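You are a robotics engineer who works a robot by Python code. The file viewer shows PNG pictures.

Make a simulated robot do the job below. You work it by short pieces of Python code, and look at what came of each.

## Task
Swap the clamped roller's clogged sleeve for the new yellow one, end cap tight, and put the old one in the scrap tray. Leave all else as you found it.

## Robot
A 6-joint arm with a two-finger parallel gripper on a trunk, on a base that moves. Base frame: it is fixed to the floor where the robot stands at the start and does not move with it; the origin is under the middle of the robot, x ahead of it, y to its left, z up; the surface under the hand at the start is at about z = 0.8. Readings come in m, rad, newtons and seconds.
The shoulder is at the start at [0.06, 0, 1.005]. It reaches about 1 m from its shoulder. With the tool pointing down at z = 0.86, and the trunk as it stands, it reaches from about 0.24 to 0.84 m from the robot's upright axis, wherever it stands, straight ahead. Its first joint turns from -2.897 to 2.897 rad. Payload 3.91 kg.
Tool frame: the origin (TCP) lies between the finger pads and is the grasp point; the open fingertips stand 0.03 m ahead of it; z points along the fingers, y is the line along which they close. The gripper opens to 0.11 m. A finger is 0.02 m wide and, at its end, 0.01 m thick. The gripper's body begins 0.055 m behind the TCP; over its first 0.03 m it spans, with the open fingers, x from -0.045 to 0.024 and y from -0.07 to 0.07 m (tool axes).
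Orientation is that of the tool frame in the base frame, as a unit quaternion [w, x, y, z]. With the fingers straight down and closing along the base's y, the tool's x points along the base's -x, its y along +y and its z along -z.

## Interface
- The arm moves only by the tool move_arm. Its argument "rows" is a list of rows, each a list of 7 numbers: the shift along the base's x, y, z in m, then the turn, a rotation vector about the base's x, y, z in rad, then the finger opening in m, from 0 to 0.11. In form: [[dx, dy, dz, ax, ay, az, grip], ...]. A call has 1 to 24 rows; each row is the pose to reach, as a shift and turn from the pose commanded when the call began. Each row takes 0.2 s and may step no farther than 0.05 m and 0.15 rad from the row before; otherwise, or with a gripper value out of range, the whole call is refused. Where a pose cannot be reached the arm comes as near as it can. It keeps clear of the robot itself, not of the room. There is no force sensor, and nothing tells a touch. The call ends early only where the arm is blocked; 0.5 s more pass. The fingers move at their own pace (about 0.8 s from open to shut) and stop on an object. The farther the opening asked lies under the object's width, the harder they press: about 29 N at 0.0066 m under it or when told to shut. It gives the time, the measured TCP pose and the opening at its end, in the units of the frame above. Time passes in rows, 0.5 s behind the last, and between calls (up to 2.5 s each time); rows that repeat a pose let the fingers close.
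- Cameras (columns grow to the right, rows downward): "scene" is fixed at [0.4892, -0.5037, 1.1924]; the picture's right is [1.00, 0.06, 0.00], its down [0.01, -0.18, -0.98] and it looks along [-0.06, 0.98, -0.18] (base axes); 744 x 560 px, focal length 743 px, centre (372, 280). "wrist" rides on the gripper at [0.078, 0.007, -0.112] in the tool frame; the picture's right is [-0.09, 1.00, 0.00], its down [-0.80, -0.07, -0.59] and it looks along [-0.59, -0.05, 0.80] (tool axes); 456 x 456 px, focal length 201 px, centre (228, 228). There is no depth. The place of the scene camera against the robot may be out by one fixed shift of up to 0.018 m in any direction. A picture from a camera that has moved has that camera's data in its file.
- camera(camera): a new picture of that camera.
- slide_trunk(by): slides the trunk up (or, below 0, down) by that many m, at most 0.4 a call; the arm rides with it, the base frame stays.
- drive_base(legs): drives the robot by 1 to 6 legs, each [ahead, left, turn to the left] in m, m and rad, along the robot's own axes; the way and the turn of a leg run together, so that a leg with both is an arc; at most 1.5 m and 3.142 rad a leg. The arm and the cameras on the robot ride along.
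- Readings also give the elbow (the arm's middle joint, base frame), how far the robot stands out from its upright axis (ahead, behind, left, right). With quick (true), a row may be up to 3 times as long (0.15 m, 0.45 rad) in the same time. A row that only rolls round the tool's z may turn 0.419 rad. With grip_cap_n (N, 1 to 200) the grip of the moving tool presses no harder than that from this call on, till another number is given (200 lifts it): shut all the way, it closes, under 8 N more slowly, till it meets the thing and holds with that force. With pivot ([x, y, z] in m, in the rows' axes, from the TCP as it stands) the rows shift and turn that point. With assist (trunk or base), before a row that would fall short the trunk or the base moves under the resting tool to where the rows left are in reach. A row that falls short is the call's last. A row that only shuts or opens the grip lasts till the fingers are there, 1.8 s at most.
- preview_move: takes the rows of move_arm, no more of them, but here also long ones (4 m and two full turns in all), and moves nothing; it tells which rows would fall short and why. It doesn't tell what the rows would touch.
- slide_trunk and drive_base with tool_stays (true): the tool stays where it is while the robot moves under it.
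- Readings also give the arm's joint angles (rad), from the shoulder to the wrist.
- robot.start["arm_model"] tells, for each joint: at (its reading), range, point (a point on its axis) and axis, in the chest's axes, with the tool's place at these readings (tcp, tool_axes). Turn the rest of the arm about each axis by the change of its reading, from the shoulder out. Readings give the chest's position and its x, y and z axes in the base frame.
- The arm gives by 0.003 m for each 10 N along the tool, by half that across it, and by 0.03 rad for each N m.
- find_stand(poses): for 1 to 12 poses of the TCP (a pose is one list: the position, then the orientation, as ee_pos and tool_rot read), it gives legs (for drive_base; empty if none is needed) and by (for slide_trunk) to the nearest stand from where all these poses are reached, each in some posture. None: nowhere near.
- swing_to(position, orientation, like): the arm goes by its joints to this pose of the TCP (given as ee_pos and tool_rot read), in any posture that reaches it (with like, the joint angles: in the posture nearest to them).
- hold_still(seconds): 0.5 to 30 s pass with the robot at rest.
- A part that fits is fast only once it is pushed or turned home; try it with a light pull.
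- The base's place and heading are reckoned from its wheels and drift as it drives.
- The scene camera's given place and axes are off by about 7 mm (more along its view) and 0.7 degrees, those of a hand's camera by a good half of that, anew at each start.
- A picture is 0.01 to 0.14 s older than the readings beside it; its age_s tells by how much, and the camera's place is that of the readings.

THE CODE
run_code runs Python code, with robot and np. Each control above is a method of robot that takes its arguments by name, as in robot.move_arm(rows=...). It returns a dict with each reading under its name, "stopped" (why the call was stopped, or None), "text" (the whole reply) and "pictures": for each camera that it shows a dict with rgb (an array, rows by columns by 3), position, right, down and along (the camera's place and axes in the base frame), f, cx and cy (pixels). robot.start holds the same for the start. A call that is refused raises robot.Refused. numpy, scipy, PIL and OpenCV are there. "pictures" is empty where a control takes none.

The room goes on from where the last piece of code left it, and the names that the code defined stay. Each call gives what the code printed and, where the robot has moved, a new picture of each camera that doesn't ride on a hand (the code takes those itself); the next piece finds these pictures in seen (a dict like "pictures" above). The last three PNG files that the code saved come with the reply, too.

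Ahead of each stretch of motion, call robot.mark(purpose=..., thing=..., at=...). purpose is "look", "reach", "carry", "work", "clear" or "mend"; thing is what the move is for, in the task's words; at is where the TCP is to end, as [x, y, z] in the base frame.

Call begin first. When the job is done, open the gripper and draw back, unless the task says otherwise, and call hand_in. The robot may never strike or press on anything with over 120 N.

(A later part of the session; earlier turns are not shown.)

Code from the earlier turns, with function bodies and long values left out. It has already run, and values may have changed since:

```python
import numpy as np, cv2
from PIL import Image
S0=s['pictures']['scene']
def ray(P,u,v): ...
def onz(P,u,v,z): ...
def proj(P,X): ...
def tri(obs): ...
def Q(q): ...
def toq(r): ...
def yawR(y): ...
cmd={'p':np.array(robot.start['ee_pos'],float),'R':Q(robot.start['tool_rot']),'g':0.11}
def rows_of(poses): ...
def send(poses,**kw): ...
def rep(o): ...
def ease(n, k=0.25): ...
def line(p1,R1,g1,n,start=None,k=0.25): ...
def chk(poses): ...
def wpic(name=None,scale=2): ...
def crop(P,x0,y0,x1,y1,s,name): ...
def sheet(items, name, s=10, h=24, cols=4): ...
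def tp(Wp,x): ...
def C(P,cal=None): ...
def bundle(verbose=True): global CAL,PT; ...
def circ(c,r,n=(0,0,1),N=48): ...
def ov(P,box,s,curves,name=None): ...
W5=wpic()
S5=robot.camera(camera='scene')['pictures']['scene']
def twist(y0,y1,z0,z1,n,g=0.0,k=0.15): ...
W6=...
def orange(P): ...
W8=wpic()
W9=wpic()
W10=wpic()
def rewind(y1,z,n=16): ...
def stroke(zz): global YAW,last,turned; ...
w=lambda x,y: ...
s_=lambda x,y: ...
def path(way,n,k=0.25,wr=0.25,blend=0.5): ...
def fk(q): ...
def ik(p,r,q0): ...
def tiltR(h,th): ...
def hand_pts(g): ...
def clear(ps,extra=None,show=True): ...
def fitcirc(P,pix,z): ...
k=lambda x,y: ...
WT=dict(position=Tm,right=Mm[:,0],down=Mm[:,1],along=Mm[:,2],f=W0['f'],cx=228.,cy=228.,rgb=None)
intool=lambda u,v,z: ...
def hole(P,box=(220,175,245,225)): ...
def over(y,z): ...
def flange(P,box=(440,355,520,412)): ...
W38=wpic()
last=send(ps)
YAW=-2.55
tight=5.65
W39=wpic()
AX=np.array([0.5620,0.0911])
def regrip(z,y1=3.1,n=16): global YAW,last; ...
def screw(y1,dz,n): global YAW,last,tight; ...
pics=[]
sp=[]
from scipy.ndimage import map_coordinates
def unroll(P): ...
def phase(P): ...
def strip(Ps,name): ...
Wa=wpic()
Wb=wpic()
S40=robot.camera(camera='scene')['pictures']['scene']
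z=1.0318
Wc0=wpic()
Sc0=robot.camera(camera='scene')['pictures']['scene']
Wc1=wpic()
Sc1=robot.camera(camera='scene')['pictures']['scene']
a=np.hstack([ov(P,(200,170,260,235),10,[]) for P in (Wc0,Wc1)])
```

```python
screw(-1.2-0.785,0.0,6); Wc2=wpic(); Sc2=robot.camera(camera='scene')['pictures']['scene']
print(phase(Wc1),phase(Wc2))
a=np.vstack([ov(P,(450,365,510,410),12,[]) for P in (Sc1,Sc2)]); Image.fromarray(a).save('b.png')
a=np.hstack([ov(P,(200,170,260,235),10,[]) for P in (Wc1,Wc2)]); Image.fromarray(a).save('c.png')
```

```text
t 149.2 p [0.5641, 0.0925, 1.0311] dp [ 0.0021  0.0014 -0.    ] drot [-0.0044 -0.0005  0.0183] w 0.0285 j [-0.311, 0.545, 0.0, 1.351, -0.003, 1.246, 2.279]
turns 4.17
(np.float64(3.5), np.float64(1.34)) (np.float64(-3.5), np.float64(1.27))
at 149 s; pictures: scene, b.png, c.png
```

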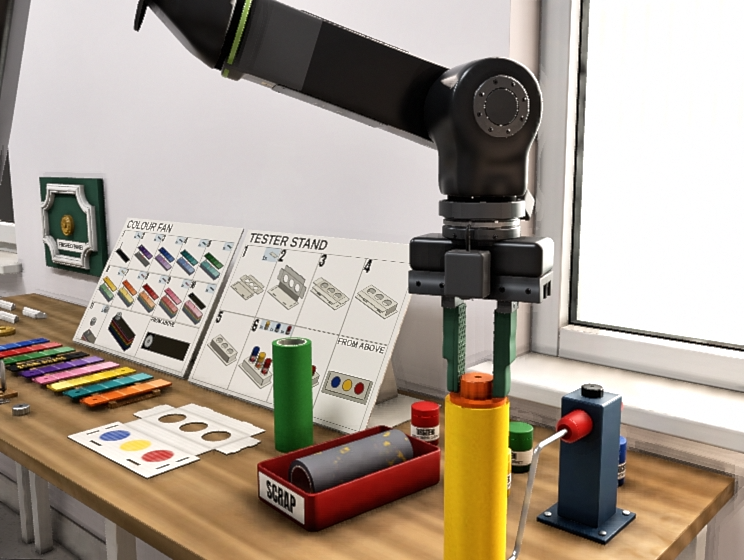

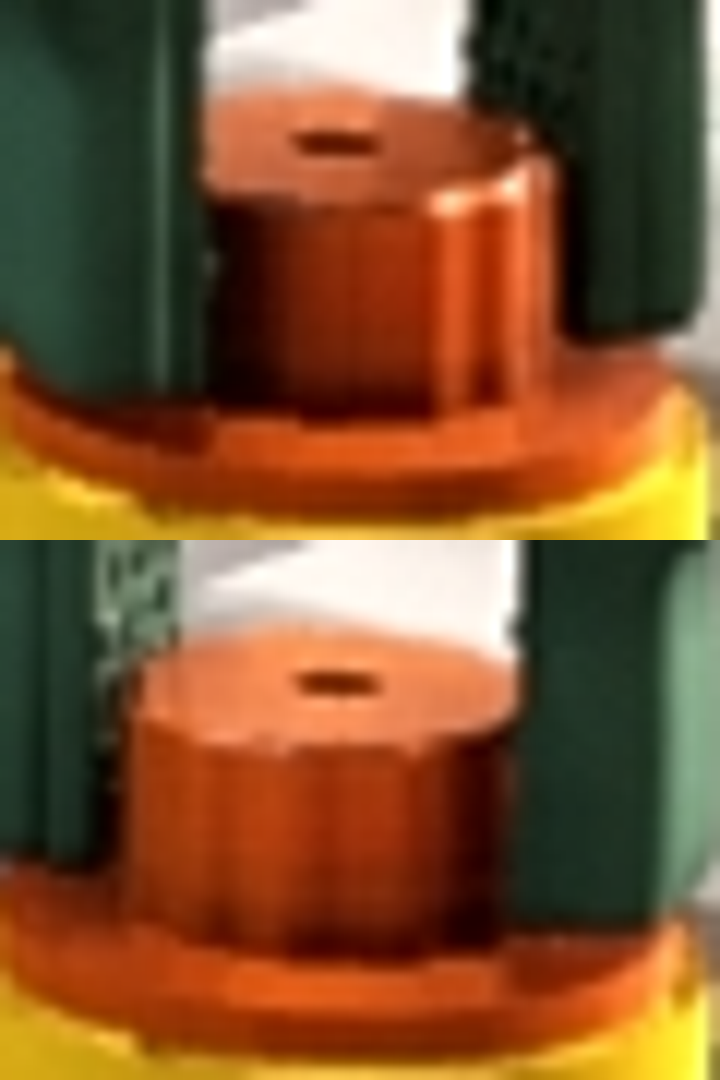

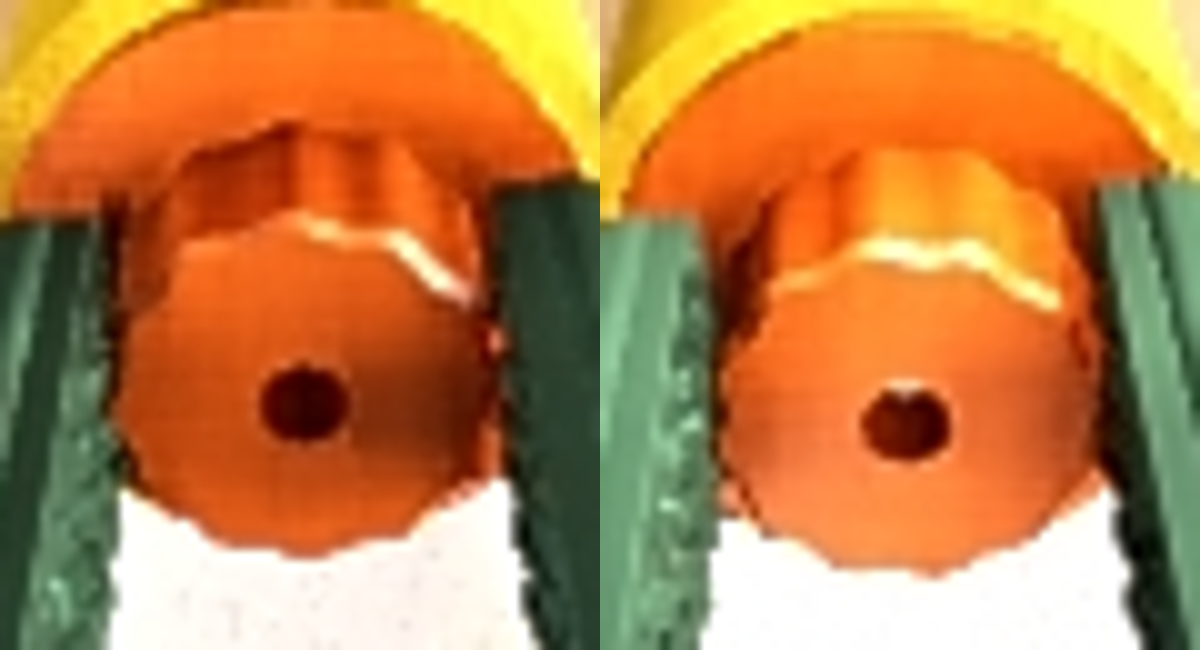

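```python
screw(YAW-0.262,0.0,3); Wc3=wpic(); Sc3=robot.camera(camera='scene')['pictures']['scene']
print(phase(Wc2),phase(Wc3))
a=np.vstack([ov(P,(450,365,510,410),12,[]) for P in (Sc2,Sc3)]); Image.fromarray(a).save('b.png')
a=np.hstack([ov(P,(200,170,260,235),10,[]) for P in (Wc2,Wc3)]); Image.fromarray(a).save('c.png')
for P in (Sc1,Sc2,Sc3): print(np.round(P['rgb'][385:393,461:490,0].mean(0)).astype(int))
```

```text
t 150.2 p [0.5623, 0.0915, 1.0306] dp [ 0.0003  0.0004 -0.0005] drot [-0.0017  0.0036  0.0032] w 0.0288 j [-0.309, 0.546, 0.0, 1.347, 0.0, 1.251, 2.552]
turns 4.21
(np.float64(-3.5), np.float64(1.27)) (np.float64(7.1), np.float64(0.99))
[ 24  38  60  27  21  31  31  21  27  35  46  67  83 102 114 124 132 136
 134 142 148 150 151 153 153 180 216 214 184]
[133 146 153 155 162 167 161 156 162 172 176 178 174 166 157 148 145 151
 158 157 157 155 144 127 119 109  87  66  53]
[158 162 166 172 170 166 162 160 165 172 177 180 175 164 148 136 130 135
 142 144 136 120  84  52  40  31  31  42  35]
at 150 s; pictures: scene, b.png, c.png
```

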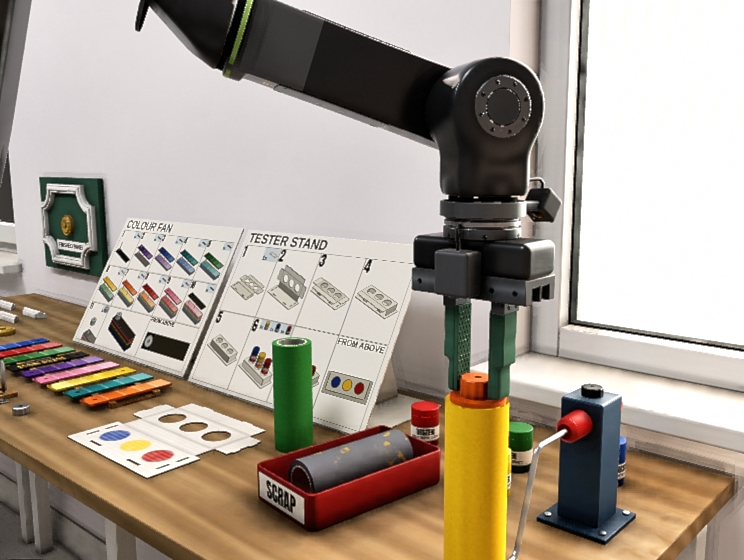

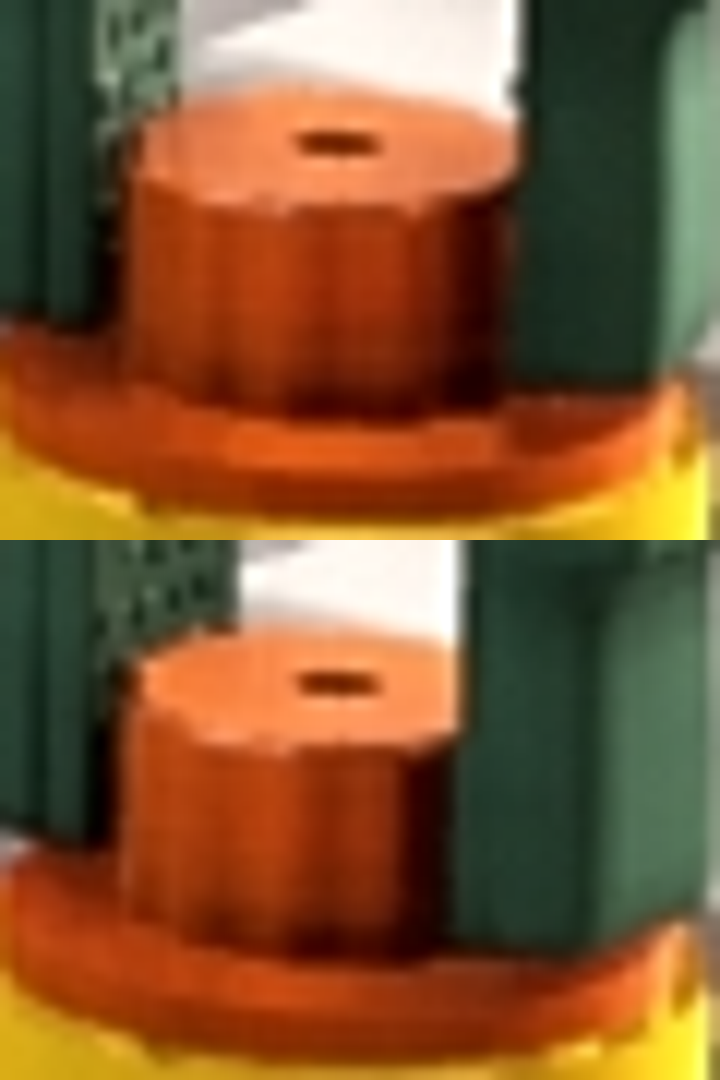

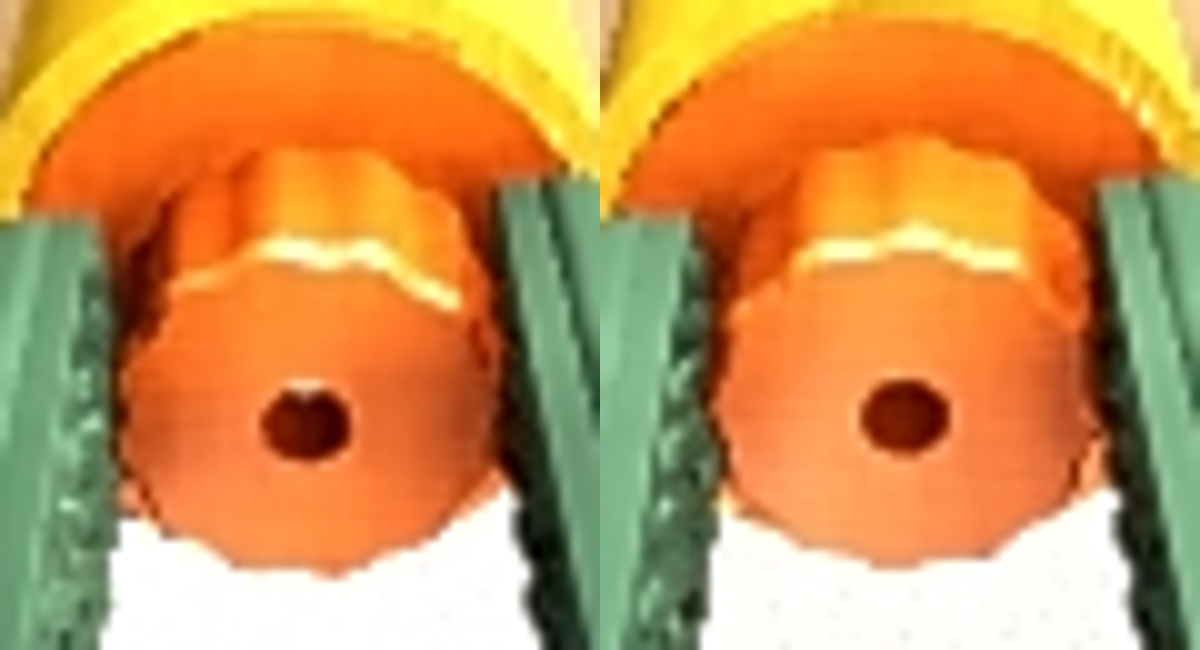

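```python
end=[0.52,0.09,1.17]
robot.mark(purpose='clear',thing='end cap',at=end)
ps=[(cmd['p'].copy(),cmd['R'],0.05)]
g0=cmd['g']; cmd['g']=0.05
ps+=path([([*AX,1.10],yawR(YAW),0.08),(end,yawR(YAW),0.11)],8); cmd['g']=g0
chk(ps); last=send(ps)
We=wpic('a.png'); Se=robot.camera(camera='scene')['pictures']['scene']
a=np.hstack([ov(P,(240,325,660,560),2,[]) for P in (S0,Se)]); Image.fromarray(a).save('b.png')
a=np.vstack([ov(P,(435,360,525,420),10,[]) for P in (S0,Se)]); Image.fromarray(a).save('c.png')
```

```text
rows 9 max step 0.0229 0
t 152.9 p [0.5212, 0.0902, 1.1717] dp [0.0012 0.0002 0.0017] drot [-0.0036 -0.0017  0.0032] w 0.1098 j [-0.332, 0.356, 0.0, 1.208, -0.003, 1.574, 2.576]
at 153 s; pictures: scene, a.png, b.png, c.png
```

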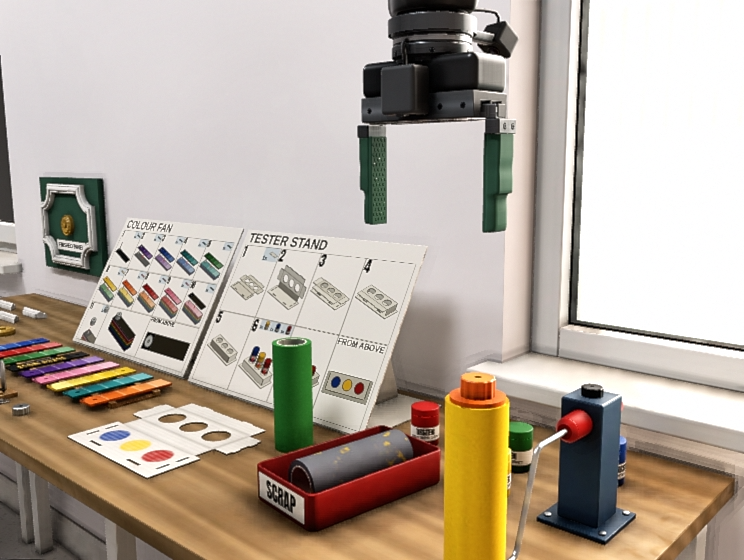

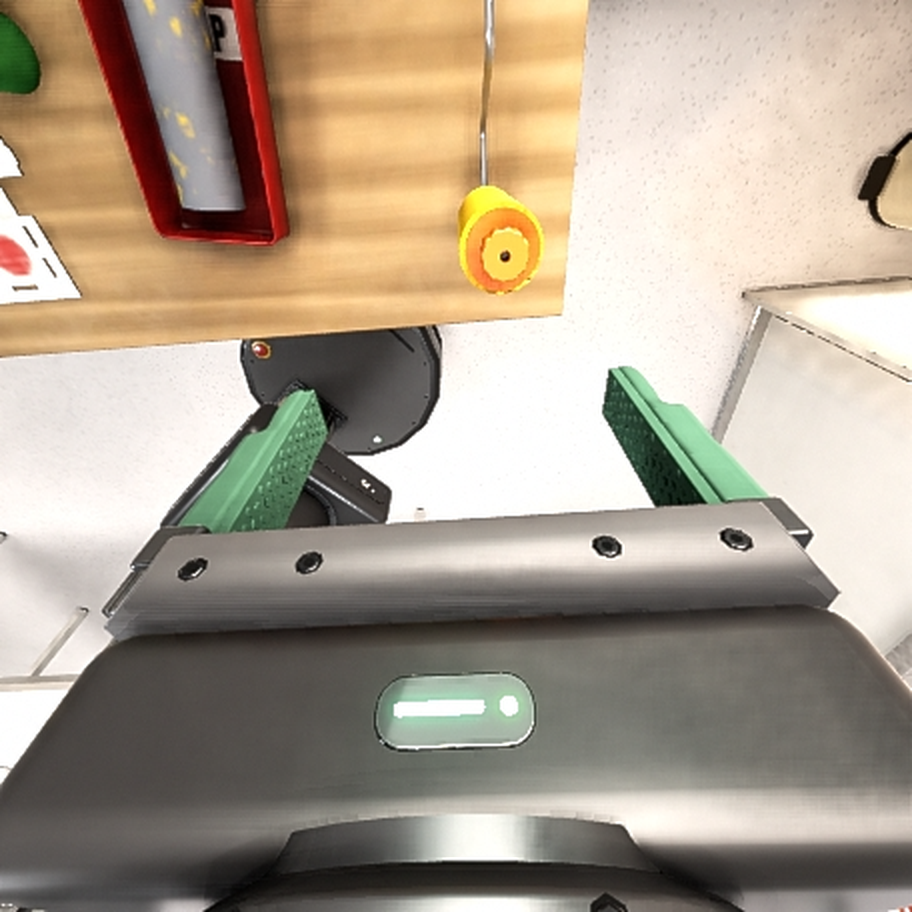

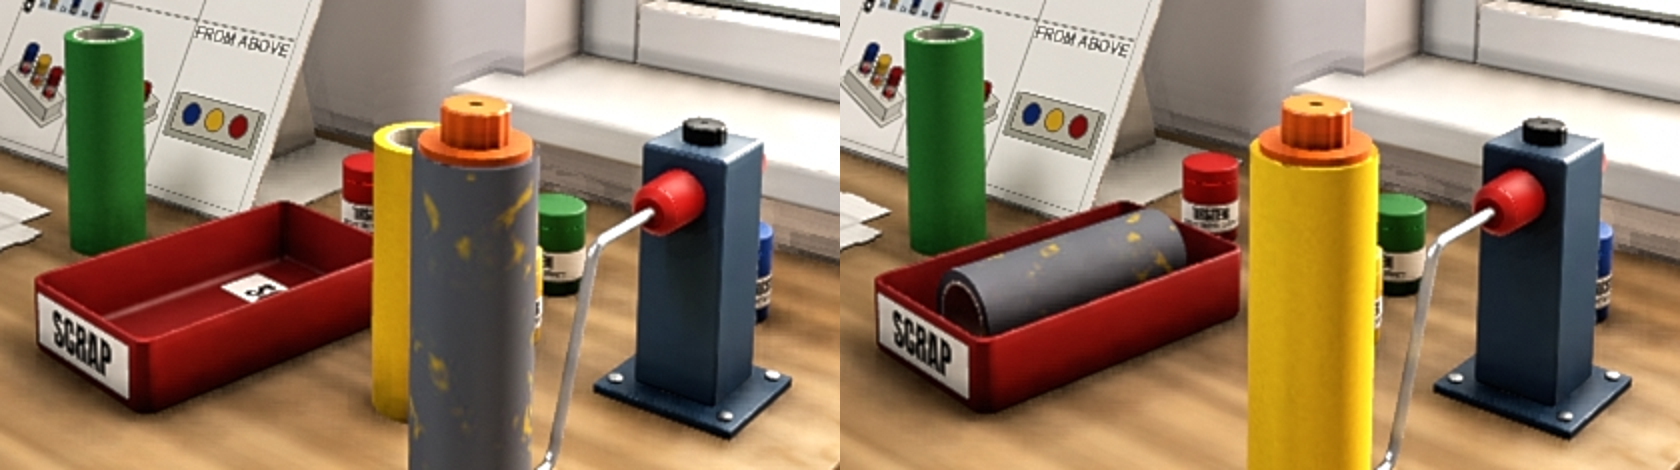

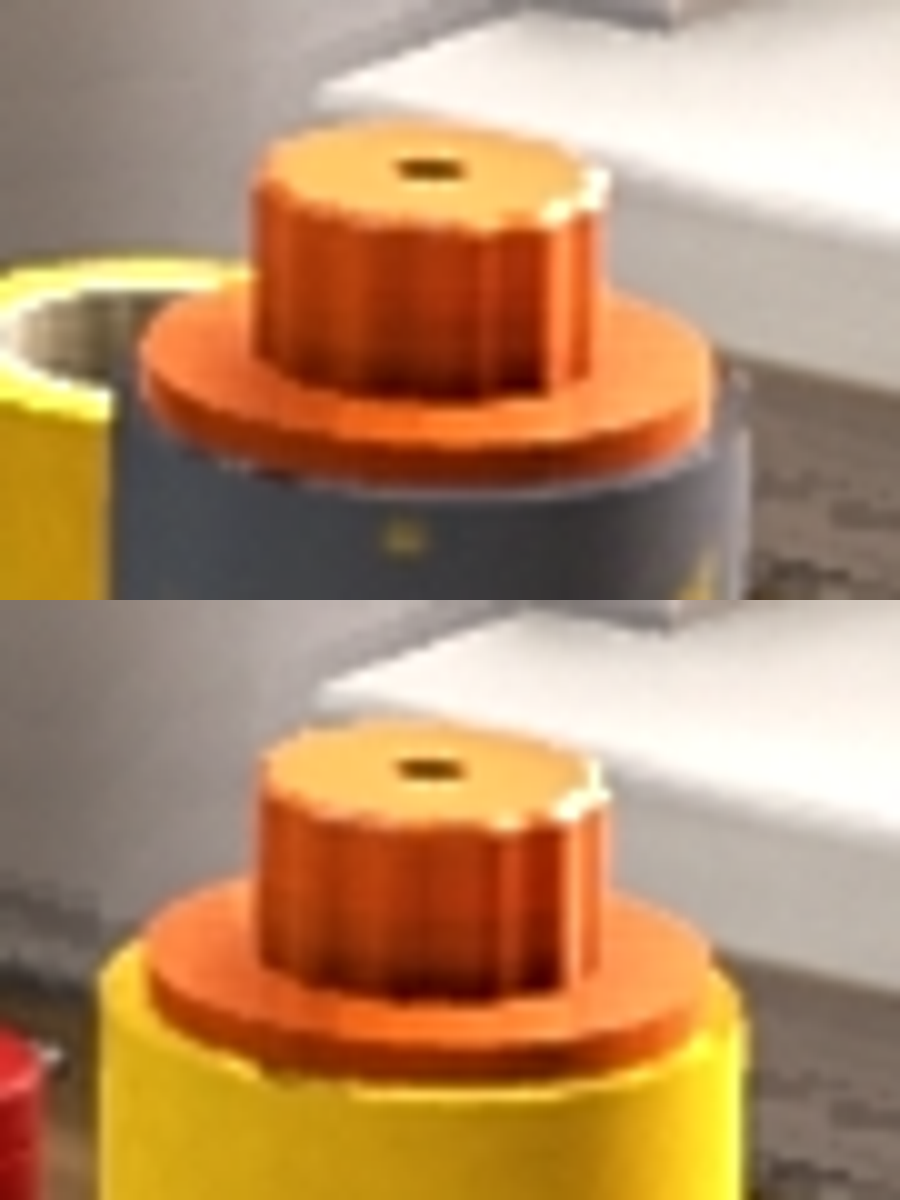

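Request:
hand_in()

```text
Handed in.
```

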